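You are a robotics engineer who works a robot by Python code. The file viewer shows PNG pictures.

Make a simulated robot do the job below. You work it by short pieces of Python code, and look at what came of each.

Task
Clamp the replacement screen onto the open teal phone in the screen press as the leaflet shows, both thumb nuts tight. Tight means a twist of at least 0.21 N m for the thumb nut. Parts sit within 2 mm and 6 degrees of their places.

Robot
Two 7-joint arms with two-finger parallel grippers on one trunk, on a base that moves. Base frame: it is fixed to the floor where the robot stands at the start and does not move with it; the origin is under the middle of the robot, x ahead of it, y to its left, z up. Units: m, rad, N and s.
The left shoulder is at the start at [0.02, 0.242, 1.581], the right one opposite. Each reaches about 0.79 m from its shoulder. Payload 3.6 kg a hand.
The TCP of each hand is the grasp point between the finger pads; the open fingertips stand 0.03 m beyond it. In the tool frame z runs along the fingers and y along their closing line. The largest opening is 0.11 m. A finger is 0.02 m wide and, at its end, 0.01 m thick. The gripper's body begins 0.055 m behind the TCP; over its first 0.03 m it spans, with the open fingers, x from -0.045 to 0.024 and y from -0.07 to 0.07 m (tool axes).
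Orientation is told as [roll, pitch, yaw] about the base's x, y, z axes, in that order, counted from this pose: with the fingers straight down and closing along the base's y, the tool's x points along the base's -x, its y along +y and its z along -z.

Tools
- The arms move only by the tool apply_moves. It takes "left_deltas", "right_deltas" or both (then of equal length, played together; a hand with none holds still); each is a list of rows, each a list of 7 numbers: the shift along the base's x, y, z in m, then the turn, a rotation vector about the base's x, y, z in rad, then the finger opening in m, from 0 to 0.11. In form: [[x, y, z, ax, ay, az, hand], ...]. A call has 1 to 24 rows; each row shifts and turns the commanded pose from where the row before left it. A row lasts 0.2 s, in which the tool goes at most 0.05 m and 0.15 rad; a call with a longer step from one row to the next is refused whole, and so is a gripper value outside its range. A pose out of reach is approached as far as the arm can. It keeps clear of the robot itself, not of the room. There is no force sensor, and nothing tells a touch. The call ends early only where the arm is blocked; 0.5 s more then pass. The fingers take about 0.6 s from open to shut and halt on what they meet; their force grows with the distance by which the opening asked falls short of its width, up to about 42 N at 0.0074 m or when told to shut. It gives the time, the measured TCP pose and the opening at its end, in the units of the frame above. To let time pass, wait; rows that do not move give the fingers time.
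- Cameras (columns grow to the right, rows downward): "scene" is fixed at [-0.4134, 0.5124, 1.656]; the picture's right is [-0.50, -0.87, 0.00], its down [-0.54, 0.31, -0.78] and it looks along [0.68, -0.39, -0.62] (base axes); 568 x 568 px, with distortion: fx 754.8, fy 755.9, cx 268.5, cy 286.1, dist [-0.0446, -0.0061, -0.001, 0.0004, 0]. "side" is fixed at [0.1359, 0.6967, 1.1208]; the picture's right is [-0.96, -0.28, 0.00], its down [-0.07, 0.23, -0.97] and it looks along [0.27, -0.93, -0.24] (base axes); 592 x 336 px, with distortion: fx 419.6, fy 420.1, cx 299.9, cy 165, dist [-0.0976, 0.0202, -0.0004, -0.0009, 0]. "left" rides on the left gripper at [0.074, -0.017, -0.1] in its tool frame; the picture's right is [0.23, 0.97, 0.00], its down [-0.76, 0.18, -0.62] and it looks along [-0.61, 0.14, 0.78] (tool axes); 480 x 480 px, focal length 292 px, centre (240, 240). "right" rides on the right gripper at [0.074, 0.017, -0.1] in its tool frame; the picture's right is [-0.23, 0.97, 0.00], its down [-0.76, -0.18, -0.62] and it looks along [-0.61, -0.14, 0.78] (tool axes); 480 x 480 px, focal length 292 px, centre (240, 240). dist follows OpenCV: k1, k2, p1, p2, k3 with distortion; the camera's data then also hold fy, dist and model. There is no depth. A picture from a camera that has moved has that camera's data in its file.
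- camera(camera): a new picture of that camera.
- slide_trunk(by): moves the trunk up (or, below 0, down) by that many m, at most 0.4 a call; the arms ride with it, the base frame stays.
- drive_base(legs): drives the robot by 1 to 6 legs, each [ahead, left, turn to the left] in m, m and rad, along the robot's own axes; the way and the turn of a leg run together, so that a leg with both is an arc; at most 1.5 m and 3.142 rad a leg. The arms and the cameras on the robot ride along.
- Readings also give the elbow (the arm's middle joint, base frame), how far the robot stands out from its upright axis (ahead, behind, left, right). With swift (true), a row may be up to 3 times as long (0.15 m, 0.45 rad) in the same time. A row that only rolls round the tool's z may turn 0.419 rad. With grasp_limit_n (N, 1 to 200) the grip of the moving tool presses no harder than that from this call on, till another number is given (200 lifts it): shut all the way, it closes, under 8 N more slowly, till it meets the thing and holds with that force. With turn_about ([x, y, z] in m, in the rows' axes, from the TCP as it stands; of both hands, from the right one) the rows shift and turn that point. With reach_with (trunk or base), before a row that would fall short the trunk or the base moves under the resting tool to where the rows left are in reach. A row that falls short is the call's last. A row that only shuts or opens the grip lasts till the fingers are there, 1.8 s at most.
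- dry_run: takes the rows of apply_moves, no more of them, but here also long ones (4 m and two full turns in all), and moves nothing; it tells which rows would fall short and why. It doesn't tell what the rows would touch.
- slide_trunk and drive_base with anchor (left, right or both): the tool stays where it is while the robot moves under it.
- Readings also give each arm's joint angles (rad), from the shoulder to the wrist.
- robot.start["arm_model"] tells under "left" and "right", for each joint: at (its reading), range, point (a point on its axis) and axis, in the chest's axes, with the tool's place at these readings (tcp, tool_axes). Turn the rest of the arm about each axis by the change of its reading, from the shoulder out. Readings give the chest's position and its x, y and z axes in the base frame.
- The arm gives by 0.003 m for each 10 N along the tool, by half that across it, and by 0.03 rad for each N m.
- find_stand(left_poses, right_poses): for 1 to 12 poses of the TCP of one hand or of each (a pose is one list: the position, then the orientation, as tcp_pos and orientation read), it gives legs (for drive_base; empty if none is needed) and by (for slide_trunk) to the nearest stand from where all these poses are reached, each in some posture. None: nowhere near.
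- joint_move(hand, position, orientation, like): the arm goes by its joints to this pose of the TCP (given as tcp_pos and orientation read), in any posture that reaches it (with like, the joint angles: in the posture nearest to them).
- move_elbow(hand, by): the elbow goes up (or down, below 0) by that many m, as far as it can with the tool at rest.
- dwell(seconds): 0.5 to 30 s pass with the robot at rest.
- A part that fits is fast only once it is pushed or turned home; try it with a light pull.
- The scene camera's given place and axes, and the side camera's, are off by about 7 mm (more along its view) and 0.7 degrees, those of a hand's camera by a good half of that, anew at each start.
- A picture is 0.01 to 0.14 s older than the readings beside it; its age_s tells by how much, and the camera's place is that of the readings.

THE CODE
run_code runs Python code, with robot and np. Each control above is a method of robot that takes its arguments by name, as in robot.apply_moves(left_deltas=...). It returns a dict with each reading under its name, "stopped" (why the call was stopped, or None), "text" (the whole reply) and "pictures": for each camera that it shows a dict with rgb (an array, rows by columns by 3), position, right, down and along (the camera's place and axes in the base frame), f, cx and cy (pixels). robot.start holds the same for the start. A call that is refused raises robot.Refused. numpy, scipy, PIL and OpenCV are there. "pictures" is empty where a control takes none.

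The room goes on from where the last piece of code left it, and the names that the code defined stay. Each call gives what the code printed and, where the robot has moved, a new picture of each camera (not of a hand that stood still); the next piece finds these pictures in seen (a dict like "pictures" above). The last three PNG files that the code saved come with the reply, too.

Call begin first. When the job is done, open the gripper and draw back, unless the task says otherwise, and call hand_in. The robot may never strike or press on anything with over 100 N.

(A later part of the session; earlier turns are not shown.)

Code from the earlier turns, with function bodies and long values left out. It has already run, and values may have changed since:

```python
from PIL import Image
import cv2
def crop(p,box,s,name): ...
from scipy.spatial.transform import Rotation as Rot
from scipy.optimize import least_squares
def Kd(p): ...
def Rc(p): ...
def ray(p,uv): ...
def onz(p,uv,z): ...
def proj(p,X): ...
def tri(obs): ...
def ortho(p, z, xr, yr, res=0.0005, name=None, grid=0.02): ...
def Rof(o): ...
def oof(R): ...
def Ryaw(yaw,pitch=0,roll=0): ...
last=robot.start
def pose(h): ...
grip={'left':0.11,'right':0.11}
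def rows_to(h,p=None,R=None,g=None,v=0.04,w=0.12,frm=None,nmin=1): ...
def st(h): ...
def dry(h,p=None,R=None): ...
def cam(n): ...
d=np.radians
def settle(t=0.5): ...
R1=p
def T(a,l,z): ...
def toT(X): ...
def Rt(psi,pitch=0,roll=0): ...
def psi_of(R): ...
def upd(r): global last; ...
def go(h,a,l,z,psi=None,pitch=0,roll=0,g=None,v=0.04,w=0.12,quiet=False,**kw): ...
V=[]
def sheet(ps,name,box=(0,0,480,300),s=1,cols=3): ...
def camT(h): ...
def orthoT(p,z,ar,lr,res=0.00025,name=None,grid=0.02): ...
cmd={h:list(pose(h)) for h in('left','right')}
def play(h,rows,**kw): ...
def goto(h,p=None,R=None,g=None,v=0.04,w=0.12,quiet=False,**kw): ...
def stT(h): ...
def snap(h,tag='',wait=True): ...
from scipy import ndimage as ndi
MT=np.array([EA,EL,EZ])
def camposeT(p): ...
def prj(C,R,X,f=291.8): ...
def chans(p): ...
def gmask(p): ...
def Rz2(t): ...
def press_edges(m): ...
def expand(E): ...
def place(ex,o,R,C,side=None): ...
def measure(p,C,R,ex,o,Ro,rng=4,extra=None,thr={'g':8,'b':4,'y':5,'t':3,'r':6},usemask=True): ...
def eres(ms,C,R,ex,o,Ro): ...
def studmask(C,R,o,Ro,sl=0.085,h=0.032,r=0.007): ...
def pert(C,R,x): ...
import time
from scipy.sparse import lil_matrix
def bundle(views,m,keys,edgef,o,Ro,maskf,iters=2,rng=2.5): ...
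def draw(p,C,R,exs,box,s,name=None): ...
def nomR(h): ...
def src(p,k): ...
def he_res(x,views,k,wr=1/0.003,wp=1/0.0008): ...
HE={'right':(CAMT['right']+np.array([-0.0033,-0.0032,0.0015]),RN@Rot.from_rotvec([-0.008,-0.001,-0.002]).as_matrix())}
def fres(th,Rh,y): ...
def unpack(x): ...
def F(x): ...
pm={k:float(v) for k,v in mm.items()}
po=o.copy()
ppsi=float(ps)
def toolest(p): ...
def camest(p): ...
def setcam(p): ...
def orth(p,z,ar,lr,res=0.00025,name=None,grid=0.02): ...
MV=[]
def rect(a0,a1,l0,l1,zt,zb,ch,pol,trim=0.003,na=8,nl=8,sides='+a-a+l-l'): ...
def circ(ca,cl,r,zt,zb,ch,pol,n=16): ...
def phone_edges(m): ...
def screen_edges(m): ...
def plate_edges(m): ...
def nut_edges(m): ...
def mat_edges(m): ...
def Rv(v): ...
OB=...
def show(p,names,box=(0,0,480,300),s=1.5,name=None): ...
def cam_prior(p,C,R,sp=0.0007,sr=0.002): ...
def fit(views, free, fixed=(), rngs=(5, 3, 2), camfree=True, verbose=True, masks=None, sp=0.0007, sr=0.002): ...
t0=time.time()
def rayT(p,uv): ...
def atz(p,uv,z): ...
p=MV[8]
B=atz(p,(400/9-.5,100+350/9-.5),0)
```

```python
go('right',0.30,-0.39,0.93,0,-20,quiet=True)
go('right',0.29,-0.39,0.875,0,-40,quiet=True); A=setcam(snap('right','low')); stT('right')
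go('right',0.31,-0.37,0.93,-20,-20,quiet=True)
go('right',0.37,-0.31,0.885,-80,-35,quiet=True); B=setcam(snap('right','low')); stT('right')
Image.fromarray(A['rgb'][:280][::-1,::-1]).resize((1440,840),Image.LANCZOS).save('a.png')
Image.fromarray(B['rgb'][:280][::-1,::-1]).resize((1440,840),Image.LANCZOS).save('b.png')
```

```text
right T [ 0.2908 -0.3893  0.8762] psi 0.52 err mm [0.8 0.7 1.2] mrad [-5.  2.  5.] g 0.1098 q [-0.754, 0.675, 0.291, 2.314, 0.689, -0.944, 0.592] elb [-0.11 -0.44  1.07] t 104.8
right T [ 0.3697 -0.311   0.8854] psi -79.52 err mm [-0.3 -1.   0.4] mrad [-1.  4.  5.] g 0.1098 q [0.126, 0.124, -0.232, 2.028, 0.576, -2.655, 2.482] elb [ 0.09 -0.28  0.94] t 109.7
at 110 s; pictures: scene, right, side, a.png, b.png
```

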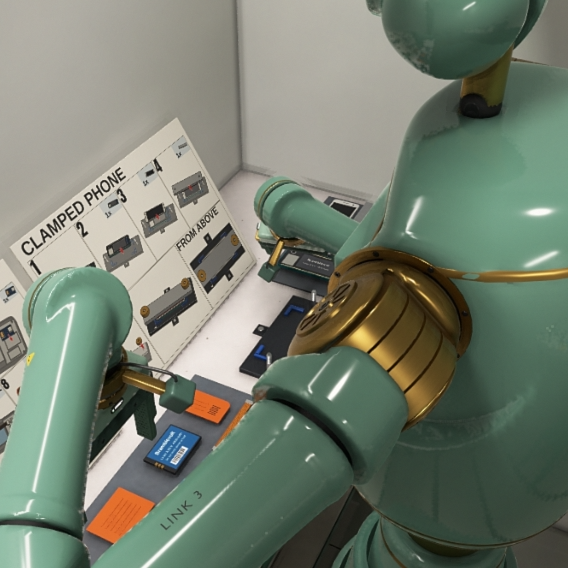

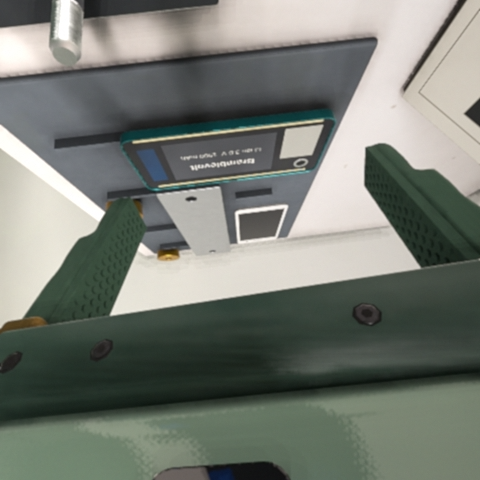

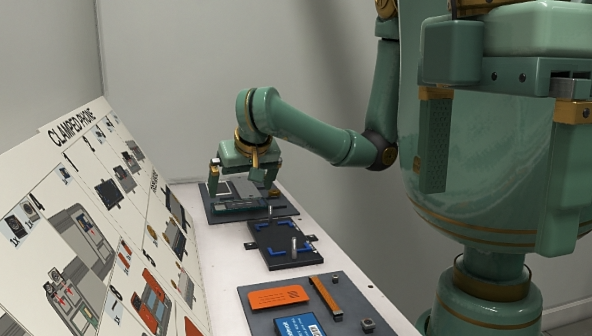

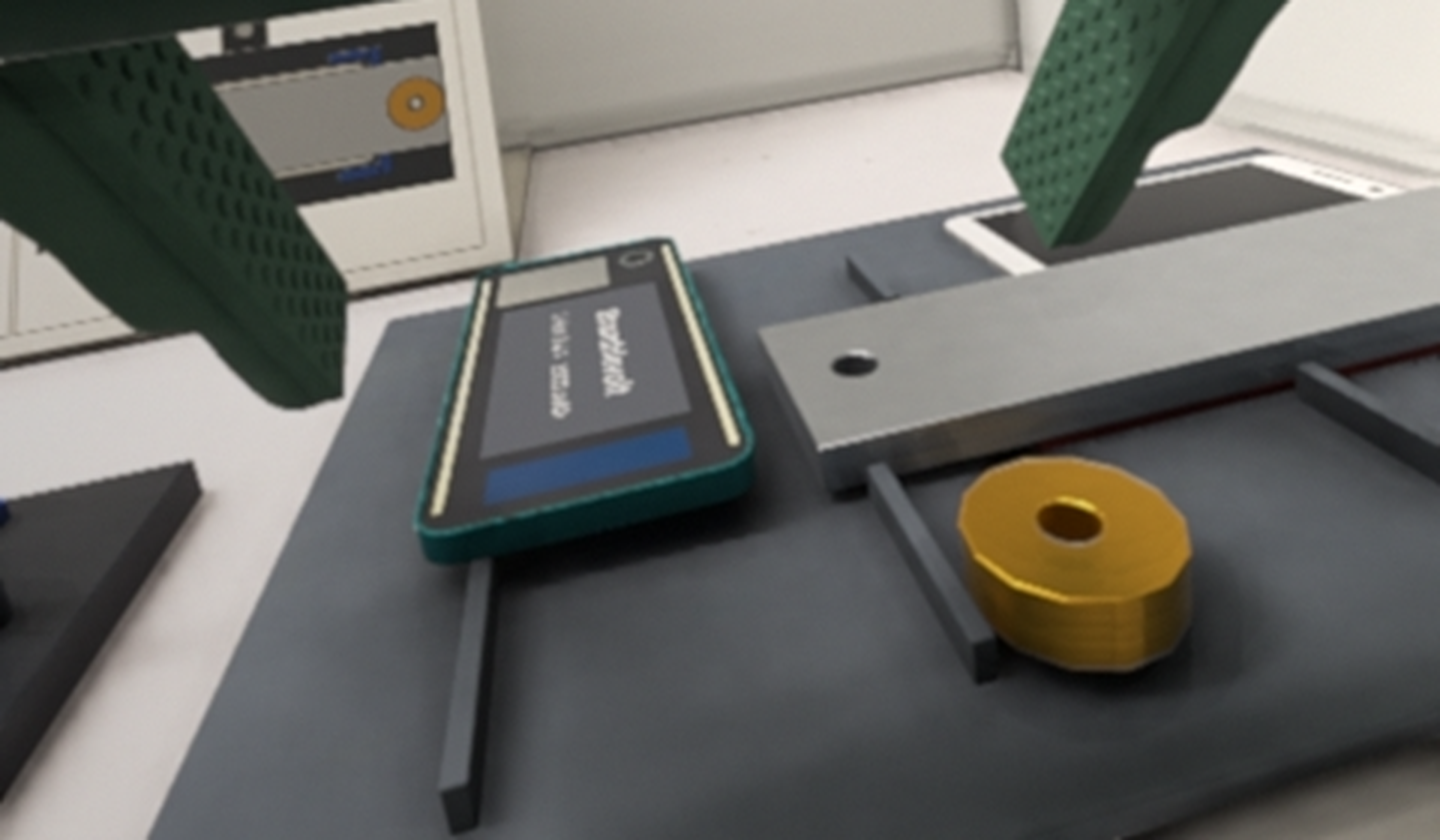

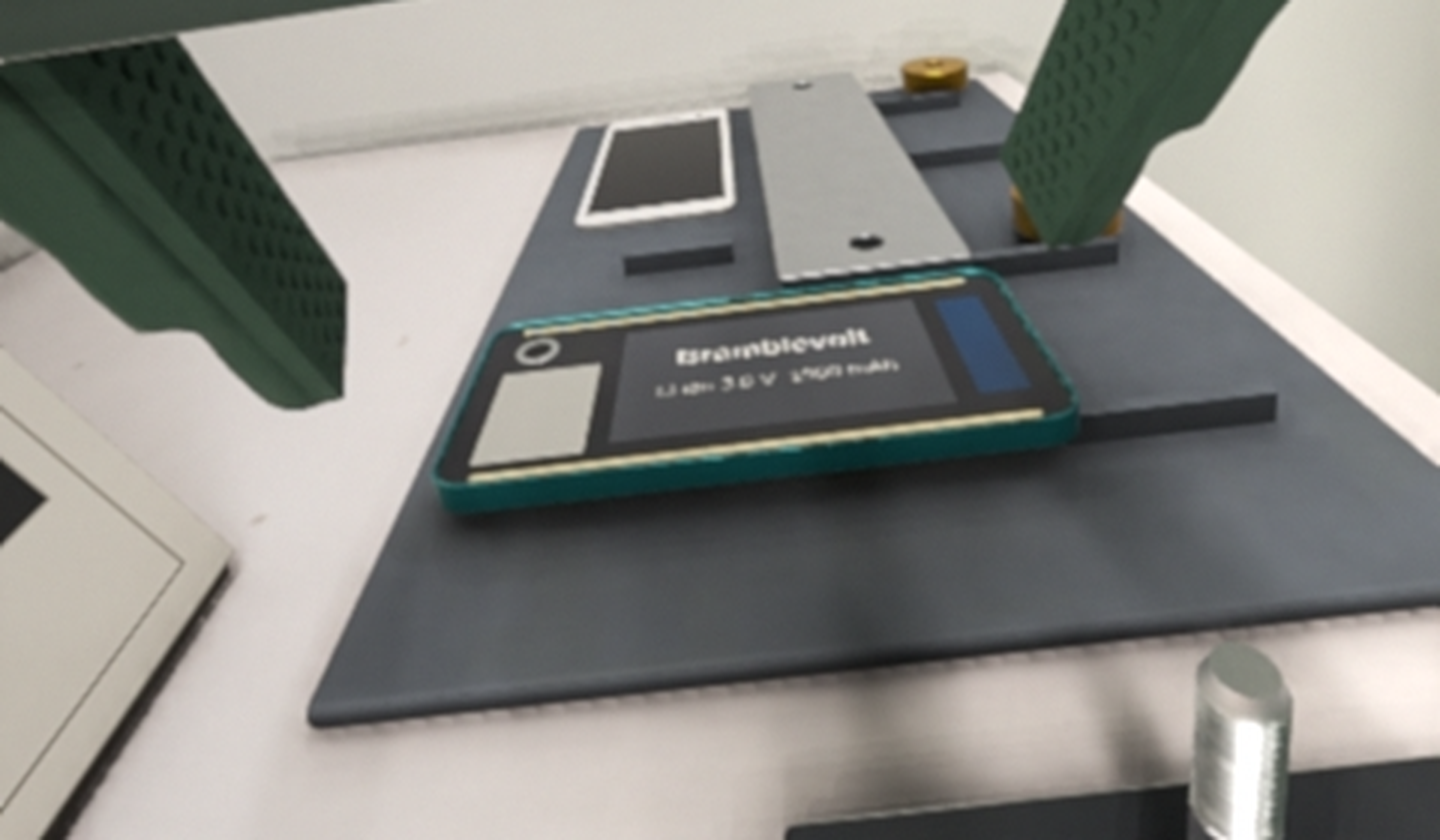

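```python
go('right',0.37,-0.33,0.94,-40,-10,quiet=True)
go('right',0.375,-0.365,0.92,0,0)
m=OB['phone']['m']; m['H']=0.0
fit([A,B],{},['phone','plate','mat'],rngs=(4,2))
def big(p,box,s,name,pts=(),flip=True):
    im=np.array(Image.fromarray(p['rgb']).crop(box).resize((int((box[2]-box[0])*s),int((box[3]-box[1])*s)),Image.BICUBIC))
    for X,col in pts:
        for u in (prj(p['C'],p['R'],np.atleast_2d(X))+0.5-box[:2])*s-0.5:
            if np.abs(u).max()<1e4: cv2.circle(im,(int(u[0]*16),int(u[1]*16)),20,col,-1,cv2.LINE_AA,4)
    if flip: im=im[::-1,::-1]
    if name: Image.fromarray(im).save(name)
    return im
def ladder(a,l,z0,n=20,dz=0.002): return np.array([[a,l,z0-dz*i] for i in range(n)])
RED=(255,0,0);GRN=(0,255,0)
pts=[(ladder(0.370-0.0627,-0.365,0.8185,9),RED),(ladder(0.3358-0.025-0.0007,-0.41,0.8172,9),RED),(ladder(0.3358-0.025-0.0002,-0.47,0.8172,9),RED),(ladder(0.276-0.0146*.93,-0.4315+0.0146*.37,0.8201,10),GRN)]
big(A,(60,40,350,170),5,'a.png',pts)
big(B,(30,0,350,200),4.5,'b.png',[(ladder(0.370,-0.365+0.0302,0.8185,9),RED),(ladder(0.324,-0.262,0.850,10),GRN)]);
```

```text
!! None ["right hand out of reach, approached as far as the arm can: row 6 (row 6: the arm would meet the robot's body; short by 0.003 m and 0.035 rad)"]
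!! None ["right hand out of reach, approached as far as the arm can: row 3 (row 3: the arm would meet the robot's body; short by 0.007 m and 0.122 rad)"]
right T [ 0.3719 -0.3391  0.9214] psi -33.52 err mm [-3.1 25.9  1.4] mrad [-103. -179. -588.] g 0.1098 q [0.257, -0.143, 0.326, 2.164, 0.997, -2.882, 1.389] elb [ 0.13 -0.21  0.95] t 112.0
phone n 230 med 0.22 o [ 0.37   -0.365   0.8185] yaw -89.61 normal [-0.001 -0.009] 
plate n 137 med 0.24 o [ 0.3358 -0.5036  0.8172] yaw 0.47 normal [-0.002  0.001] 
mat n 92 med 0.10 o [ 0.3474 -0.4562  0.8045] yaw 0.44 normal [0.    0.001]
at 112 s; pictures: scene, right, side, a.png, b.png
```

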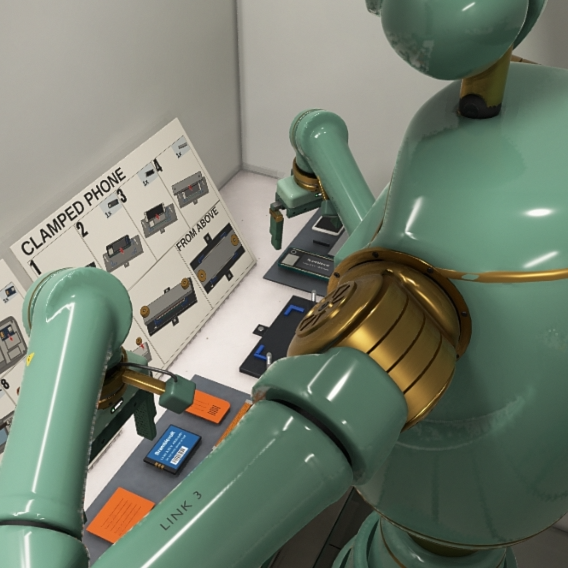

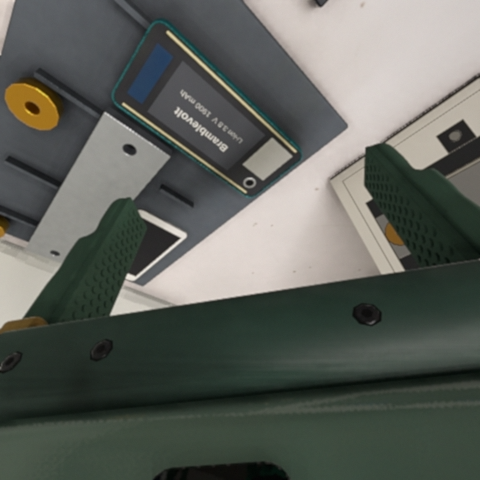

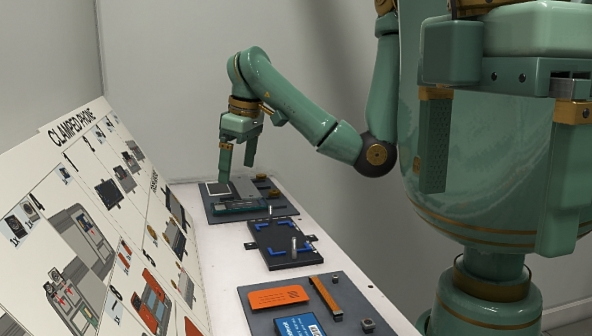

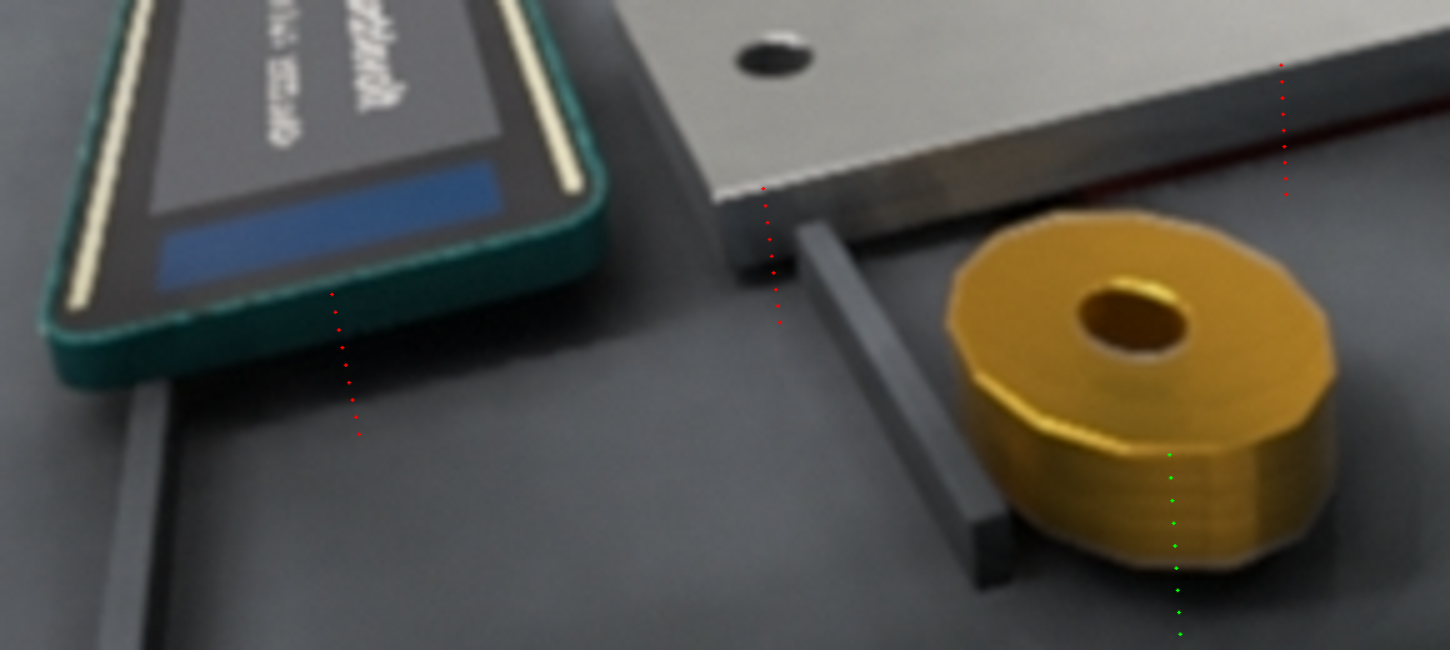

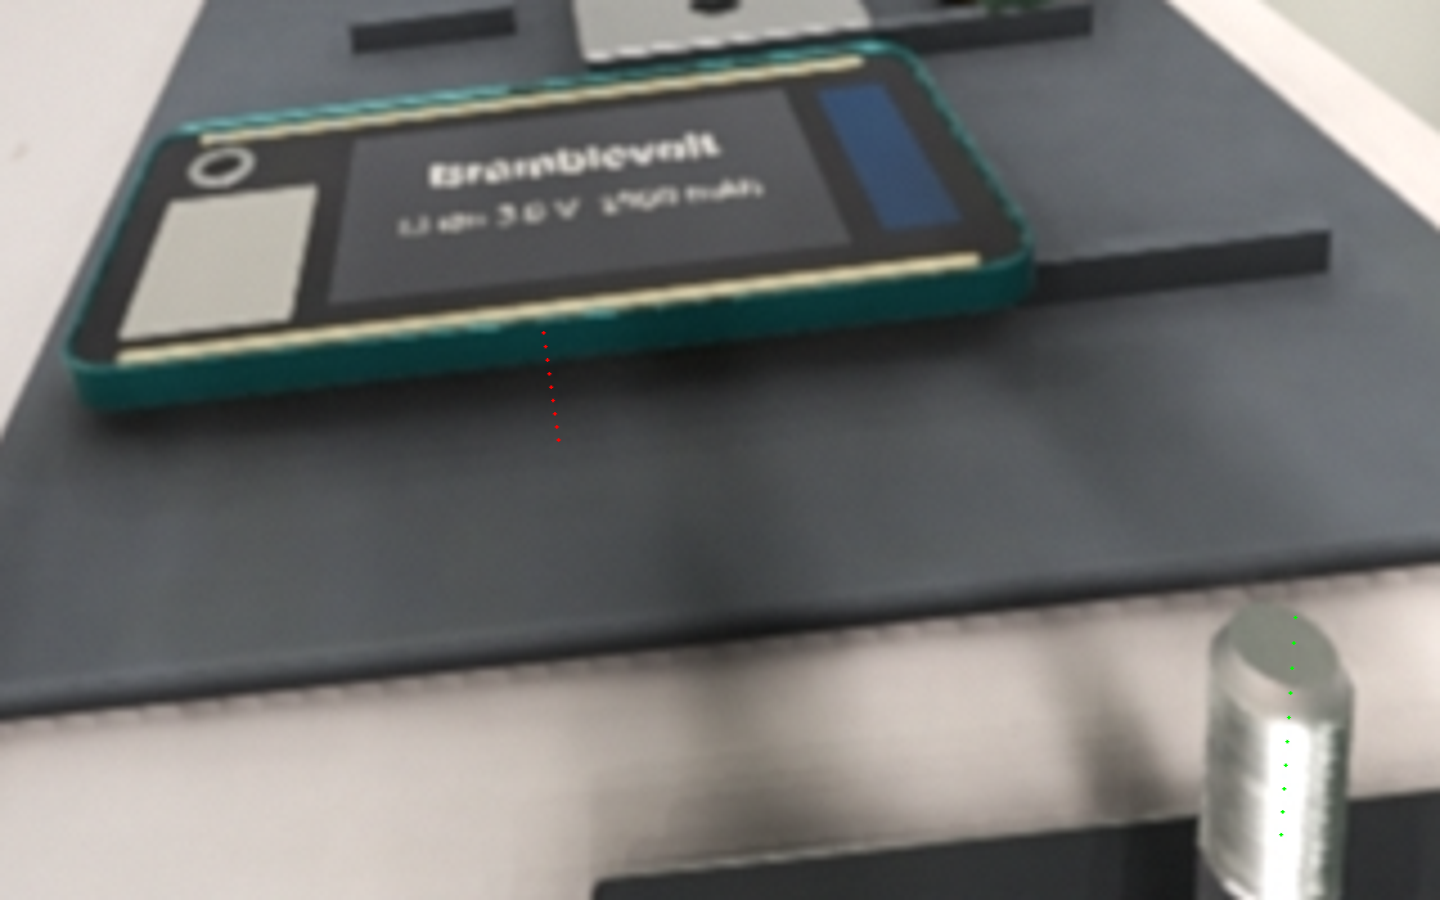

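```python
class Short(Exception): pass
def rebase(h):
    settle(); p=snap(h,'rebase',False); t,R=toolest(p); cmd[h]=[MT.T@t,MT.T@R]
def play(h,rows,soft=False,**kw):
    for i in range(0,len(rows),24):
        ch=rows[i:i+24]
        r=upd(robot.apply_moves(**{h+'_deltas':ch},**kw))
        grip[h]=ch[-1][6]
        for q in ch:
            cmd[h][0]=cmd[h][0]+np.array(q[:3]); cmd[h][1]=Rot.from_rotvec(q[3:6]).as_matrix()@cmd[h][1]
        if r.get('stopped') or 'out of reach' in r['text'] or 'short by' in r['text']:
            stT(h); rebase(h)
            if soft: break
            raise Short()
    return r
r=upd(robot.move_elbow(hand='right',by=0.15)); rebase('right'); stT('right')
go('right',0.375,-0.365,0.92,0,0)
```

```text
!! None ['right hand out of reach, approached as far as the arm can: row 1']
right T [ 0.3717 -0.3393  0.9215] psi -33.80 err mm [-1.1  0.9 -0.8] mrad [ 1.  0. -1.] g 0.1098 q [0.255, -0.141, 0.323, 2.164, 0.995, -2.88, 1.395] elb [ 0.13 -0.21  0.95] t 113.0
!! None ["right hand out of reach, approached as far as the arm can: row 1 (row 1: the arm would meet the robot's body; short by 0.004 m and 0.105 rad)"]
right T [ 0.3717 -0.3393  0.9215] psi -33.80 err mm [-3.3 25.7  1.5] mrad [-103. -180. -592.] g 0.1098 q [0.255, -0.141, 0.323, 2.164, 0.995, -2.88, 1.395] elb [ 0.13 -0.21  0.95] t 113.3
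Traceback (most recent call last):
  File "code30", line 18, in <module>
    go('right',0.375,-0.365,0.92,0,0)
    ~~^^^^^^^^^^^^^^^^^^^^^^^^^^^^^^^
  File "code14", line 14, in go
    r=goto(h,T(a,l,z),None if psi is None else Rt(psi,pitch,roll),g,v,w,True,**kw)
  File "code17", line 14, in goto
    r=play(h,rows_to(h,p,R,g,v,w,frm=cmd[h]),**kw)
  File "code30", line 15, in play
    raise Short()
Short
at 114 s; pictures: scene, side
```

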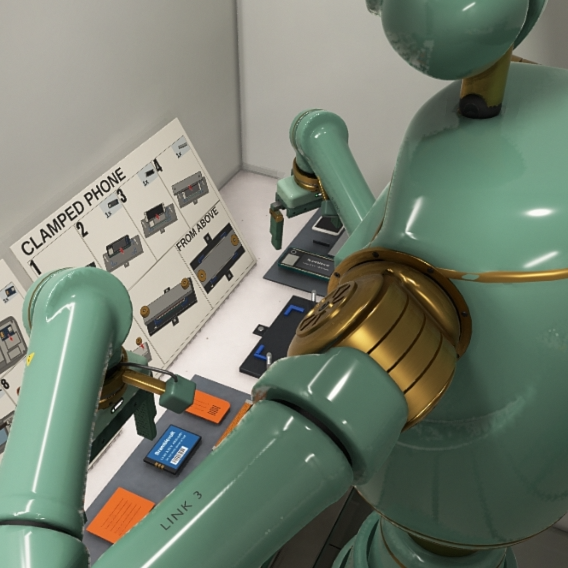

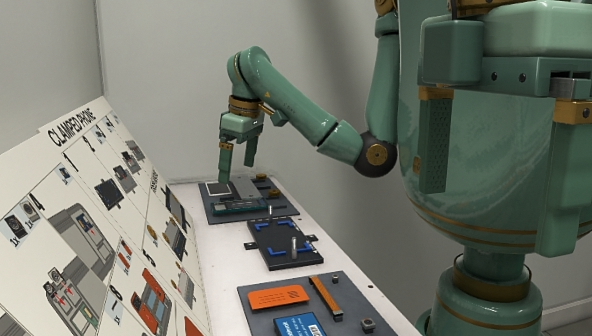

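```python
AM=robot.start['arm_model']
def fk(h,q,chest=None):
    m=AM[h]; R=np.eye(3); t=np.zeros(3); pts=[]
    for i in range(7):
        ax=np.array(m['axis'][i]); pt=np.array(m['point'][i]); pts.append(R@pt+t)
        Ri=Rv(ax/np.linalg.norm(ax)*(q[i]-m['at'][i]))
        t=t+R@(pt-Ri@pt); R=R@Ri
    tcp=R@np.array(m['tcp'])+t; Rt_=R@np.array(m['tool_axes']).T
    cp,ca=chest or (last['chest position'],last['chest axes']); ca=np.array(ca).T; cp=np.array(cp)
    return MT@(ca@tcp+cp),MT@ca@Rt_,(np.array(pts)@ca.T+cp)@MT.T
q0=np.array(last['right_joint angles']); q1=np.array([0.55,1.0,-0.6,2.1,1.9,-2.1,1.45])
for s_ in np.linspace(0,1,6):
    t,R,pts=fk('right',q0+(q1-q0)*s_); print(t,R[:,2],psi_of(MT.T@R).round(1),pts[3])
```

```text
[ 0.3713 -0.3388  0.9224] [ 0.1377 -0.1496 -0.9791] -33.7 [ 0.1272 -0.2083  0.9475]
[ 0.4281 -0.3204  0.9628] [ 0.3382 -0.1034 -0.9354] -22.7 [ 0.1453 -0.2744  0.9526]
[ 0.4513 -0.2929  0.9841] [ 0.4038 -0.0162 -0.9147] -10.8 [ 0.1584 -0.3389  0.9717]
[ 0.4446 -0.2739  0.9825] [ 0.3442  0.0593 -0.9371] -1.0 [ 0.1644 -0.3992  1.0035]
[ 0.4149 -0.2753  0.9661] [ 0.1894  0.0952 -0.9773] 3.9 [ 0.1616 -0.4527  1.0458]
[ 0.3693 -0.298   0.9485] [-0.0183  0.1063 -0.9942] 2.6 [ 0.1489 -0.497   1.0962]
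at 114 s; pictures: none, as the robot has not moved
```

```python
def jmove(h,a,l,z,psi,like,pitch=0,roll=0):
    R=Rt(psi,pitch,roll)
    r=upd(robot.joint_move(hand=h,position=[float(x) for x in T(a,l,z)],orientation=[float(x) for x in oof(R)],like=[float(x) for x in like]))
    cmd[h]=[T(a,l,z),R]; settle(); stT(h)
jmove('right',0.37,-0.32,0.95,0,[0.55,1.0,-0.6,2.1,1.9,-2.1,1.45])
go('right',0.375,-0.365,0.90,0,g=0.076)
p=setcam(snap('right','pre')); fit([p],{},['phone','plate','mat'],rngs=(4,2))
def toolv(p):
    th,Rh=HE[p['hand']]; R=p['R']@Rh.T; return p['C']-R@th,R
def rep(p):
    t,R=toolv(p); t0,R0_=toolest(p)
    print('vision tool',t,'psi %.2f'%psi_of(MT.T@R),'tilt',R[:2,2].round(4),'| vis-read',((t-t0)*1000).round(1),'| vis-cmd',((t-MT@p['cp'])*1000).round(1),(Rot.from_matrix(R@(MT@p['cR']).T).as_rotvec()*1000).round(0))
rep(p)
```

```text
right T [ 0.3695 -0.3203  0.9498] psi -0.17 err mm [-0.5 -0.3 -0.2] mrad [-3. -1. -3.] g 0.1098 q [0.611, 1.061, -0.695, 2.115, 1.852, -2.103, 1.52] elb [ 0.15 -0.5   1.11] t 117.0
right T [ 0.3771 -0.3651  0.8988] psi -0.17 err mm [ 2.1 -0.1 -1.2] mrad [-1.  1. -3.] g 0.0756 q [0.447, 1.075, -0.611, 1.958, 1.674, -1.902, 1.227] elb [ 0.12 -0.51  1.11] t 117.9
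phone n 129 med 0.29 o [ 0.37   -0.365   0.8185] yaw -89.61 normal [-0.001 -0.009] 
plate n 49 med 0.07 o [ 0.3358 -0.5036  0.8172] yaw 0.47 normal [-0.002  0.001] 
mat n 32 med 0.05 o [ 0.3474 -0.4562  0.8045] yaw 0.44 normal [0.    0.001] 
vision tool [ 0.3768 -0.3673  0.8988] psi -0.15 tilt [-0.0008 -0.0024] | vis-read [-0.5 -0.9  0. ] | vis-cmd [ 1.8 -2.3 -1.2] [-2.  1. -3.]
at 118 s; pictures: scene, right, side
```

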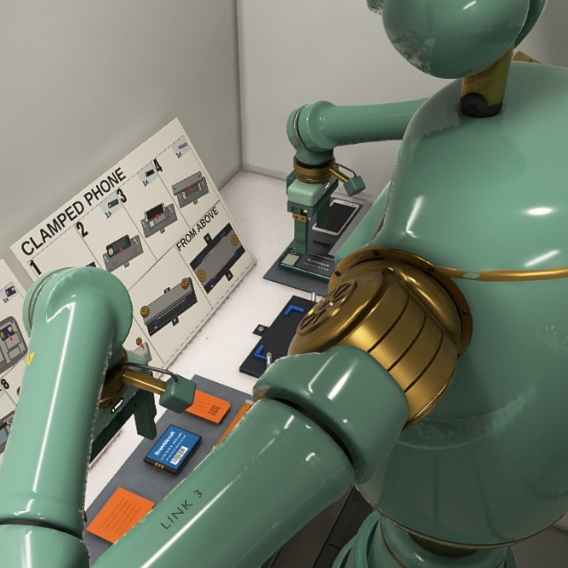

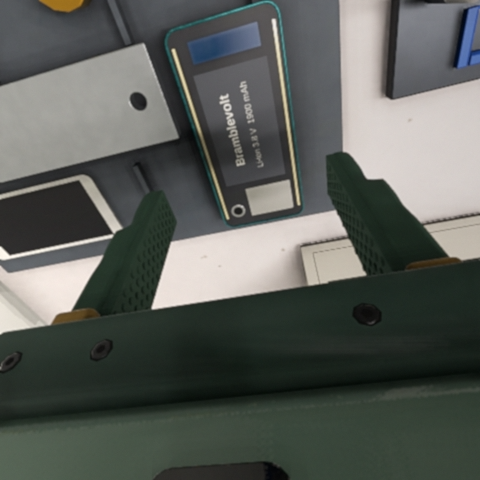

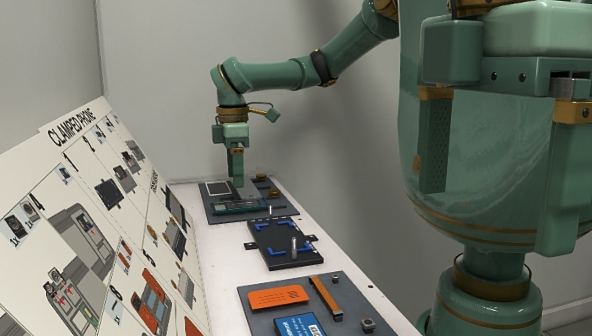

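```python
def rel(h,da=0,dl=0,dz=0,rot=(0,0,0),g=None,v=0.04,w=0.12,nmin=1,soft=False,**kw):
    p=cmd[h][0]+T(da,dl,dz); R=Rv(MT.T@np.array(rot,float))@cmd[h][1]
    return play(h,rows_to(h,p,R,g,v,w,frm=cmd[h],nmin=nmin),soft=soft,**kw)
def look(names,tag='',rngs=(4,2),h='right',verbose=False,masks=None):
    p=setcam(snap(h,tag)); fit([p],{},names,rngs=rngs,verbose=verbose,masks=masks); rep(p); return p
def servo(p,tgt,psi,v=0.02,**kw):
    t,R=toolv(p); dr=Rot.from_matrix(MT@Rt(psi)@R.T).as_rotvec(); dd=np.array(tgt)-t
    rel(p['hand'],*dd,rot=dr,v=v,**kw)
servo(p,[0.3745,-0.365,0.858],0.39)
p=look(['phone','plate','mat'])
```

```text
vision tool [ 0.3735 -0.3645  0.8587] psi 0.34 tilt [-0.0046  0.0056] | vis-read [ 0.7 -1.4  0.1] | vis-cmd [ 0.8 -1.9 -0.6] [ 3.  5. -3.]
at 120 s; pictures: scene, right, side
```

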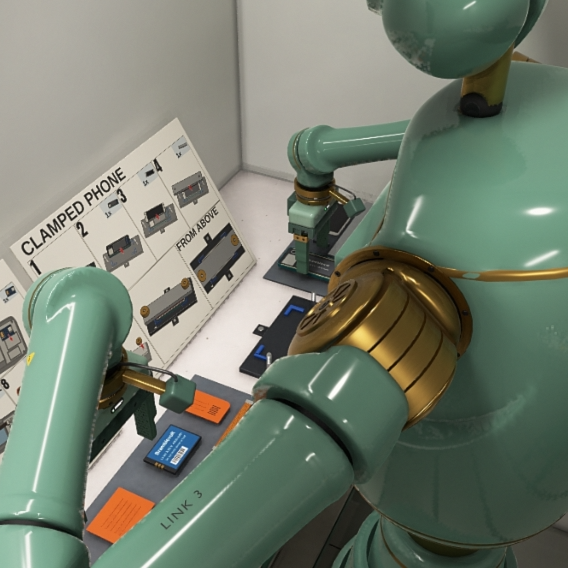

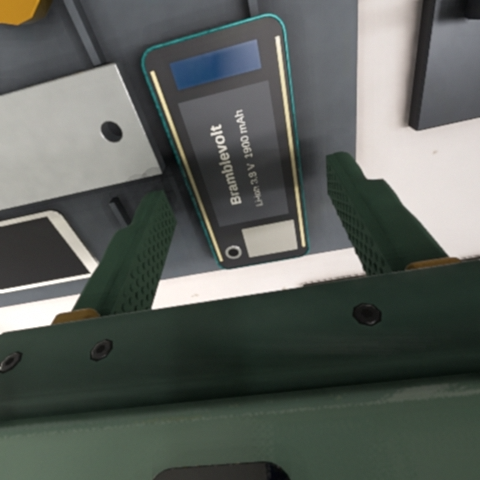

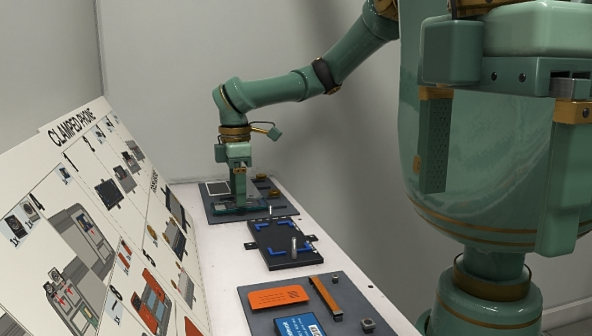

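```python
servo(p,[0.3745,-0.365,0.8428],0.39,v=0.006,g=0.070)
p=look(['phone','plate','mat'])
show(p,['phone','plate'],(80,0,400,290),3.5,'a.png');
```

```text
vision tool [ 0.375  -0.3654  0.8424] psi 0.34 tilt [ 0.0024 -0.001 ] | vis-read [ 0.  -1.1  0.6] | vis-cmd [ 1.3 -2.2 -1. ] [ 2.  3. -4.]
at 121 s; pictures: scene, right, side, a.png
```

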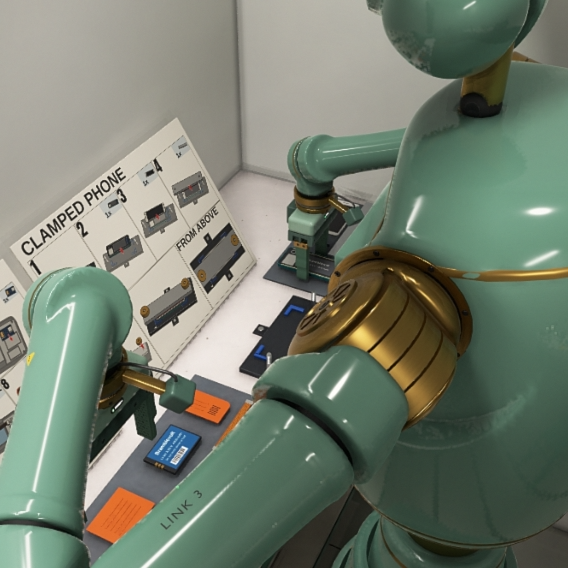

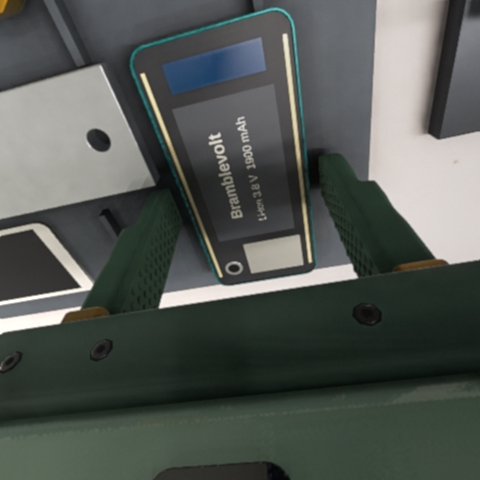

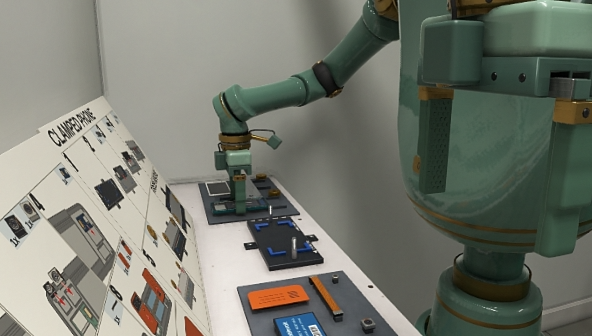

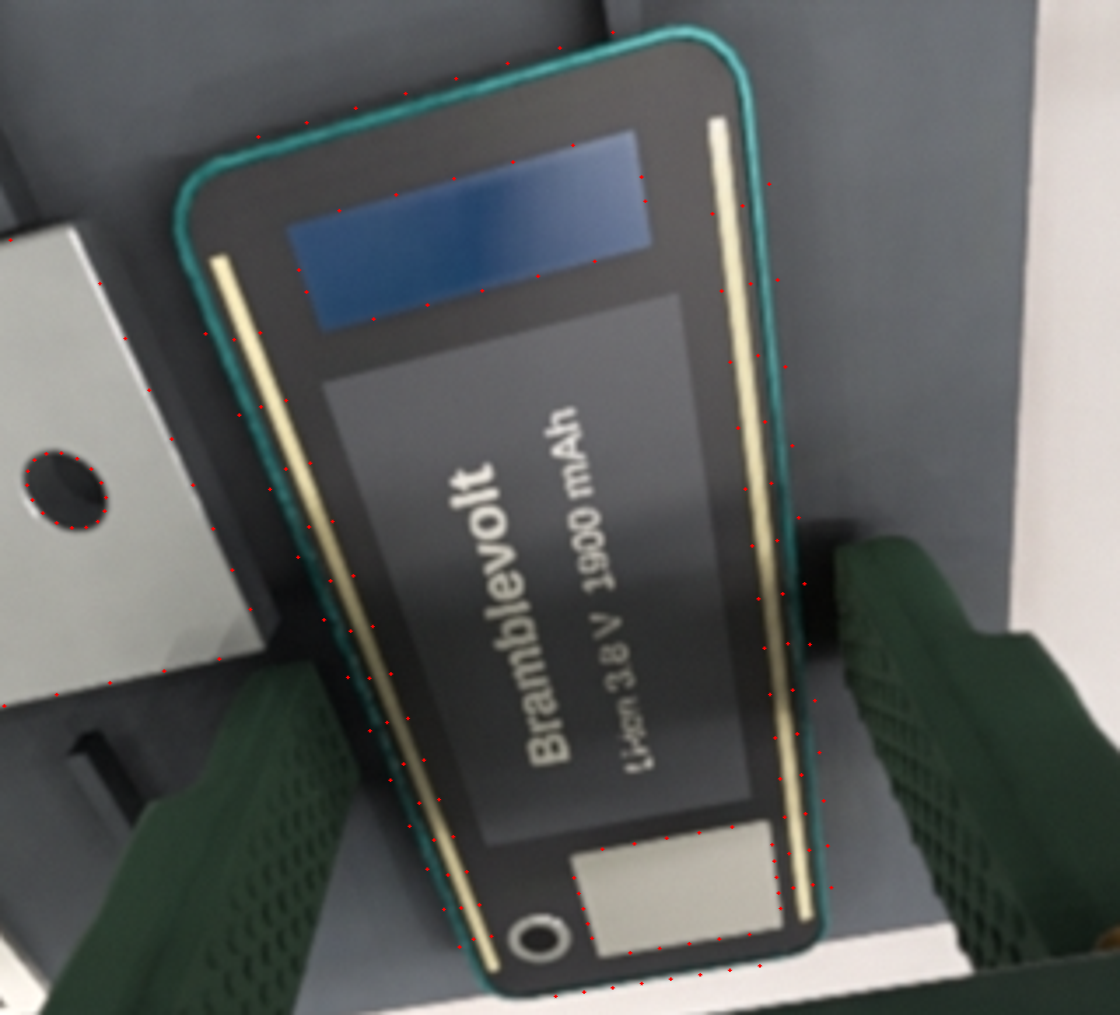

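```python
def setg(h,g,n=1,**kw):
    r=play(h,[[0,0,0,0,0,0,float(g)]]*n,**kw); print('grip',last[h+'_gripper_width']); return r
setg('right',0.0,grasp_limit_n=20); settle(); stT('right')
p=look(['phone','plate','mat'],verbose=True); Pg=p
rel('right',dz=0.02,v=0.007)
rel('right',dz=0.04,v=0.02)
p=setcam(snap('right','held')); stT('right')
```

```text
grip 0.0582
right T [ 0.3741 -0.3642  0.8426] psi 0.29 err mm [ 0.4 -1.1 -0.8] mrad [ 1.  1. -5.] g 0.0582 q [0.367, 0.995, -0.63, 1.852, 1.496, -1.766, 1.103] elb [ 0.12 -0.49  1.08] t 123.2
phone n 112 med 0.43 o [ 0.37   -0.365   0.8185] yaw -89.61 normal [-0.001 -0.009] 
plate n 39 med 0.60 o [ 0.3358 -0.5036  0.8172] yaw 0.47 normal [-0.002  0.001] 
mat n 13 med 0.51 o [ 0.3474 -0.4562  0.8045] yaw 0.44 normal [0.    0.001] 
vision tool [ 0.3749 -0.3651  0.8431] psi 0.36 tilt [-0.0005 -0.0003] | vis-read [ 0.4 -0.2  0.7] | vis-cmd [ 1.1 -1.9 -0.2] [ 3.  6. -4.]
right T [ 0.3742 -0.3645  0.9031] psi 0.23 err mm [ 0.5 -1.4 -0.3] mrad [ 0.  3. -6.] g 0.0582 q [0.447, 1.087, -0.607, 1.983, 1.684, -1.911, 1.237] elb [ 0.12 -0.51  1.1 ] t 126.3
at 126 s; pictures: scene, right, side
```

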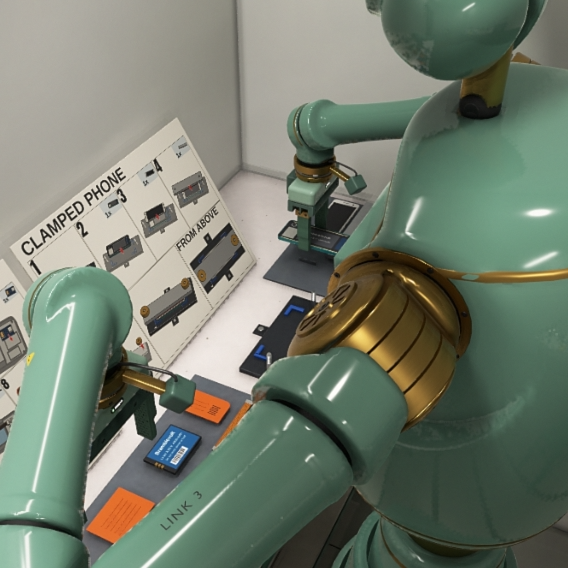

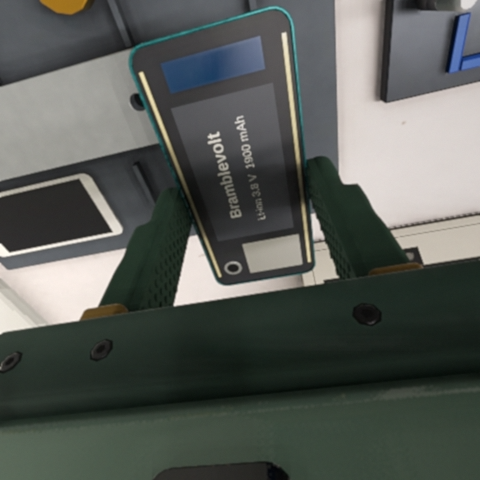

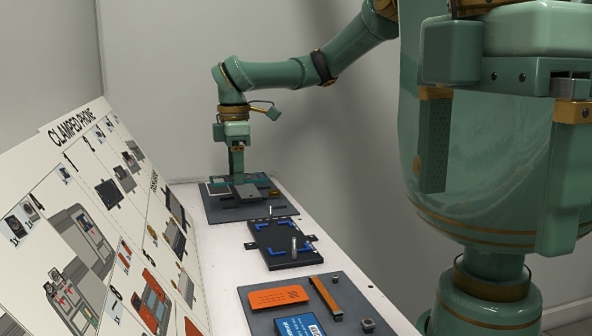

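```python
def gmask(p):
    if 'mask' not in p:
        m=np.zeros((480,480),np.uint8)
        if p['hand']=='right': cv2.fillPoly(m,[np.array([[0,328],[480,254],[480,480],[0,480]])],1)
        else: cv2.fillPoly(m,[np.array([[0,260],[480,335],[480,480],[0,480]])],1)
        th,Rh=HE[p['hand']]; g=p['g']/2
        for s in(1,-1):
            for (y1,z0,z1) in((0.0115,0.0,0.0305),(0.021,-0.04,0.012)):
                X=np.array([[x,s*(g+y),z] for x in(-.0105,.0105) for y in(0,y1) for z in(z0,z1)])
                cv2.fillConvexPoly(m,cv2.convexHull(np.round(prj(th,Rh,X)).astype(np.int32)),1)
        p['mask']=ndi.binary_dilation(m>0,iterations=3)
    return p['mask']
import copy
def inhand(p,n,dof='xyzabc',rngs=(4,2,1.5),init=None):
    t,R=toolv(p)
    if init is not None: OB[n]['o']=t+R@init[0]; OB[n]['R']=R@init[1]
    fit([p],{n:(dof,[])},rngs=rngs,camfree=False,verbose=False)
    h=(R.T@(OB[n]['o']-t),R.T@OB[n]['R'])
    print(n,'in hand',(h[0]*1000).round(2),'axes',h[1][:,2].round(4),h[1][:,1].round(4))
    return h
t,R=toolv(Pg); Hph=(R.T@(OB['phone']['o']-t),R.T@OB['phone']['R']); print(Hph)
OB['phone']['m'].update(hw=0.0299,hl=0.0624)
p.pop('mask',None)
Hph=inhand(p,'phone',init=Hph)
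show(p,['phone'],(80,0,400,290),3.5,'a.png')
go('right',0.33,-0.19,0.905,90.4,v=0.03,w=0.12)
go('right',0.3233,-0.173,0.89,90.4,v=0.02)
p=setcam(snap('right','held'))
```

```text
(array([0.0048, 0.0001, 0.0247]), array([[-0.0005, -1.    ,  0.0012],
       [-1.    ,  0.0005, -0.0097],
       [ 0.0097, -0.0012, -1.    ]]))
phone in hand [ 5.15 -0.05 25.09] axes [ 0.0172 -0.0016 -0.9999] [-0.9998  0.0029 -0.0172]
right T [ 0.3292 -0.1888  0.9049] psi 90.36 err mm [-0.8  1.2 -0.1] mrad [-1. -3. -1.] g 0.0582 q [0.611, 0.733, -0.934, 2.211, 1.707, -2.297, 0.384] elb [ 0.19 -0.43  1.04] t 129.4
right T [ 0.3226 -0.1728  0.8907] psi 90.36 err mm [-0.7  0.2  0.7] mrad [-1. -3. -1.] g 0.0582 q [0.569, 0.674, -0.949, 2.192, 1.642, -2.306, 0.398] elb [ 0.18 -0.42  1.03] t 130.2
at 131 s; pictures: scene, right, side, a.png
```

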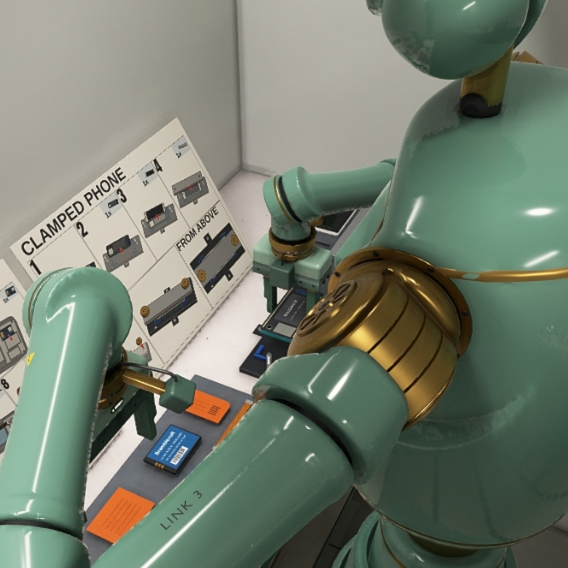

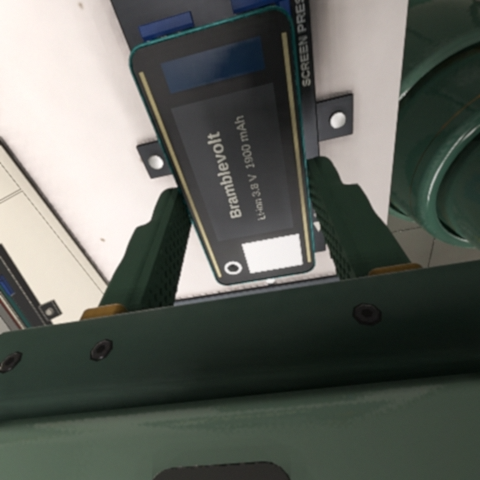

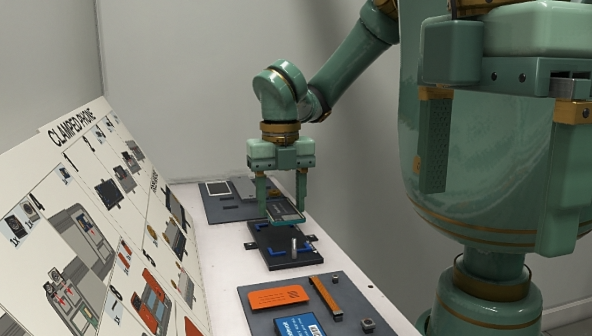

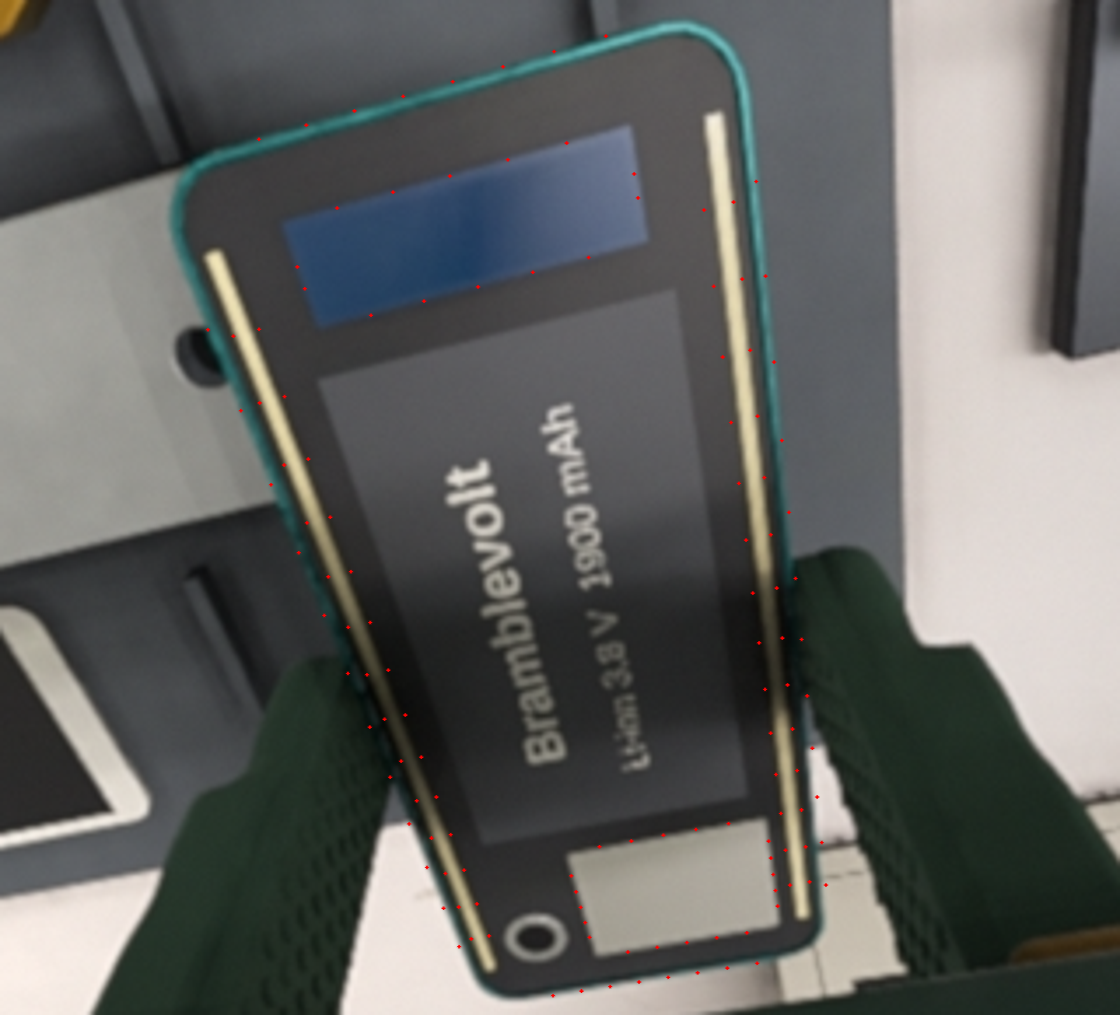

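```python
def boxmask(p,n,hw,hl,H,dil=3,ztop=0):
    ob=OB[n]; X=np.array([[x,y,z] for x in(-hw,hw) for y in(-hl,hl) for z in(ztop,-H)])@ob['R'].T+ob['o']
    m=np.zeros((480,480),np.uint8); u=prj(p['C'],p['R'],X)
    if np.abs(u).max()<1e5: cv2.fillConvexPoly(m,cv2.convexHull(np.round(u).astype(np.int32)),1)
    return ndi.binary_dilation(m>0,iterations=dil)
def sethand(p,n,h):
    t,R=toolv(p); OB[n]['o']=t+R@h[0]; OB[n]['R']=R@h[1]
def yawof(R): return np.degrees(np.arctan2(R[1,0],R[0,0]))
def inpress(n):
    Rp=Rz2(ppsi); o=Rp.T@(OB[n]['o']-po); R=Rp.T@OB[n]['R']
    print(n,'in press frame mm',(o*1000).round(2),'yaw %.2f'%yawof(R),'normal',R[:2,2].round(4)); return o,R
def look_held(n,h,dims,extra=(),dof='xyzc',rngs=(3,2),p=None):
    if p is None: p=setcam(snap('right','held'))
    sethand(p,n,h); M=boxmask(p,n,*dims)
    for e in extra: M=M|boxmask(p,*e)
    fit([p],{},['press'],rngs=rngs,masks=lambda p,nn:M|studmask(p['C'],p['R'],po,Rz2(ppsi),0.084,0.037,0.006))
    rep(p); h2=inhand(p,n,dof,init=h); inpress(n)
    return p,h2
PH=(0.0302,0.063,0.008)
Hph=(Hph[0],np.array([[0,-1,0],[-1,0,0],[0,0,-1.]]))
p,Hph=look_held('phone',Hph,PH,p=p)
def align(n,ztop,v=0.01,yaw0=0,off=(0,0),**kw):
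    # bring held part n to the press axis, its top at ztop above the press
    t,R=toolv(V[-1]); o=OB[n]['o']; dy=ppsi+d(yaw0)-d(yawof(OB[n]['R'])); dy=(dy+np.pi)%(2*np.pi)-np.pi
    tgt=po+Rz2(ppsi)@np.array([off[0],off[1],ztop]); tn=tgt+Rz2(dy)@(t-o)
    print('move mm',((tn-t)*1000).round(2),'yaw %.2f'%np.degrees(dy))
    rel('right',*(tn-t),rot=(0,0,dy),v=v,**kw)
align('phone',0.0075+0.0047+0.005)
p,Hph=look_held('phone',Hph,PH)
show(p,['phone','press'],(60,0,420,300),3.5,'a.png');
```

```text
press n 38 med 0.07 o [ 0.3233 -0.178   0.8109] yaw 0.43 normal [0. 0.] 
vision tool [ 0.3229 -0.1733  0.8908] psi 90.30 tilt [ 0.0022 -0.0012] | vis-read [0.4 0.4 0.3] | vis-cmd [-0.4 -0.3  0.8] [-1. -2. -2.]
phone in hand [ 5.12  0.05 24.37] axes [ 0.  0. -1.] [-1.      0.0006 -0.    ]
phone in press frame mm [-0.32 -0.44 55.57] yaw -0.10 normal [-0.0022  0.0012]
move mm [  0.3    0.45 -38.37] yaw 0.10
press n 55 med 0.18 o [ 0.3233 -0.178   0.8109] yaw 0.43 normal [0. 0.] 
vision tool [ 0.3236 -0.1724  0.8524] psi 90.32 tilt [ 0.0018 -0.0022] | vis-read [-0.3  0.4 -0. ] | vis-cmd [0.  0.2 0.8] [-2. -2. -3.]
phone in hand [ 5.23 -0.09 24.11] axes [ 0.  0. -1.] [-1.      0.0034 -0.    ]
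phone in press frame mm [ 0.54  0.27 17.37] yaw 0.08 normal [-0.0018  0.0022]
at 132 s; pictures: scene, right, side, a.png
```

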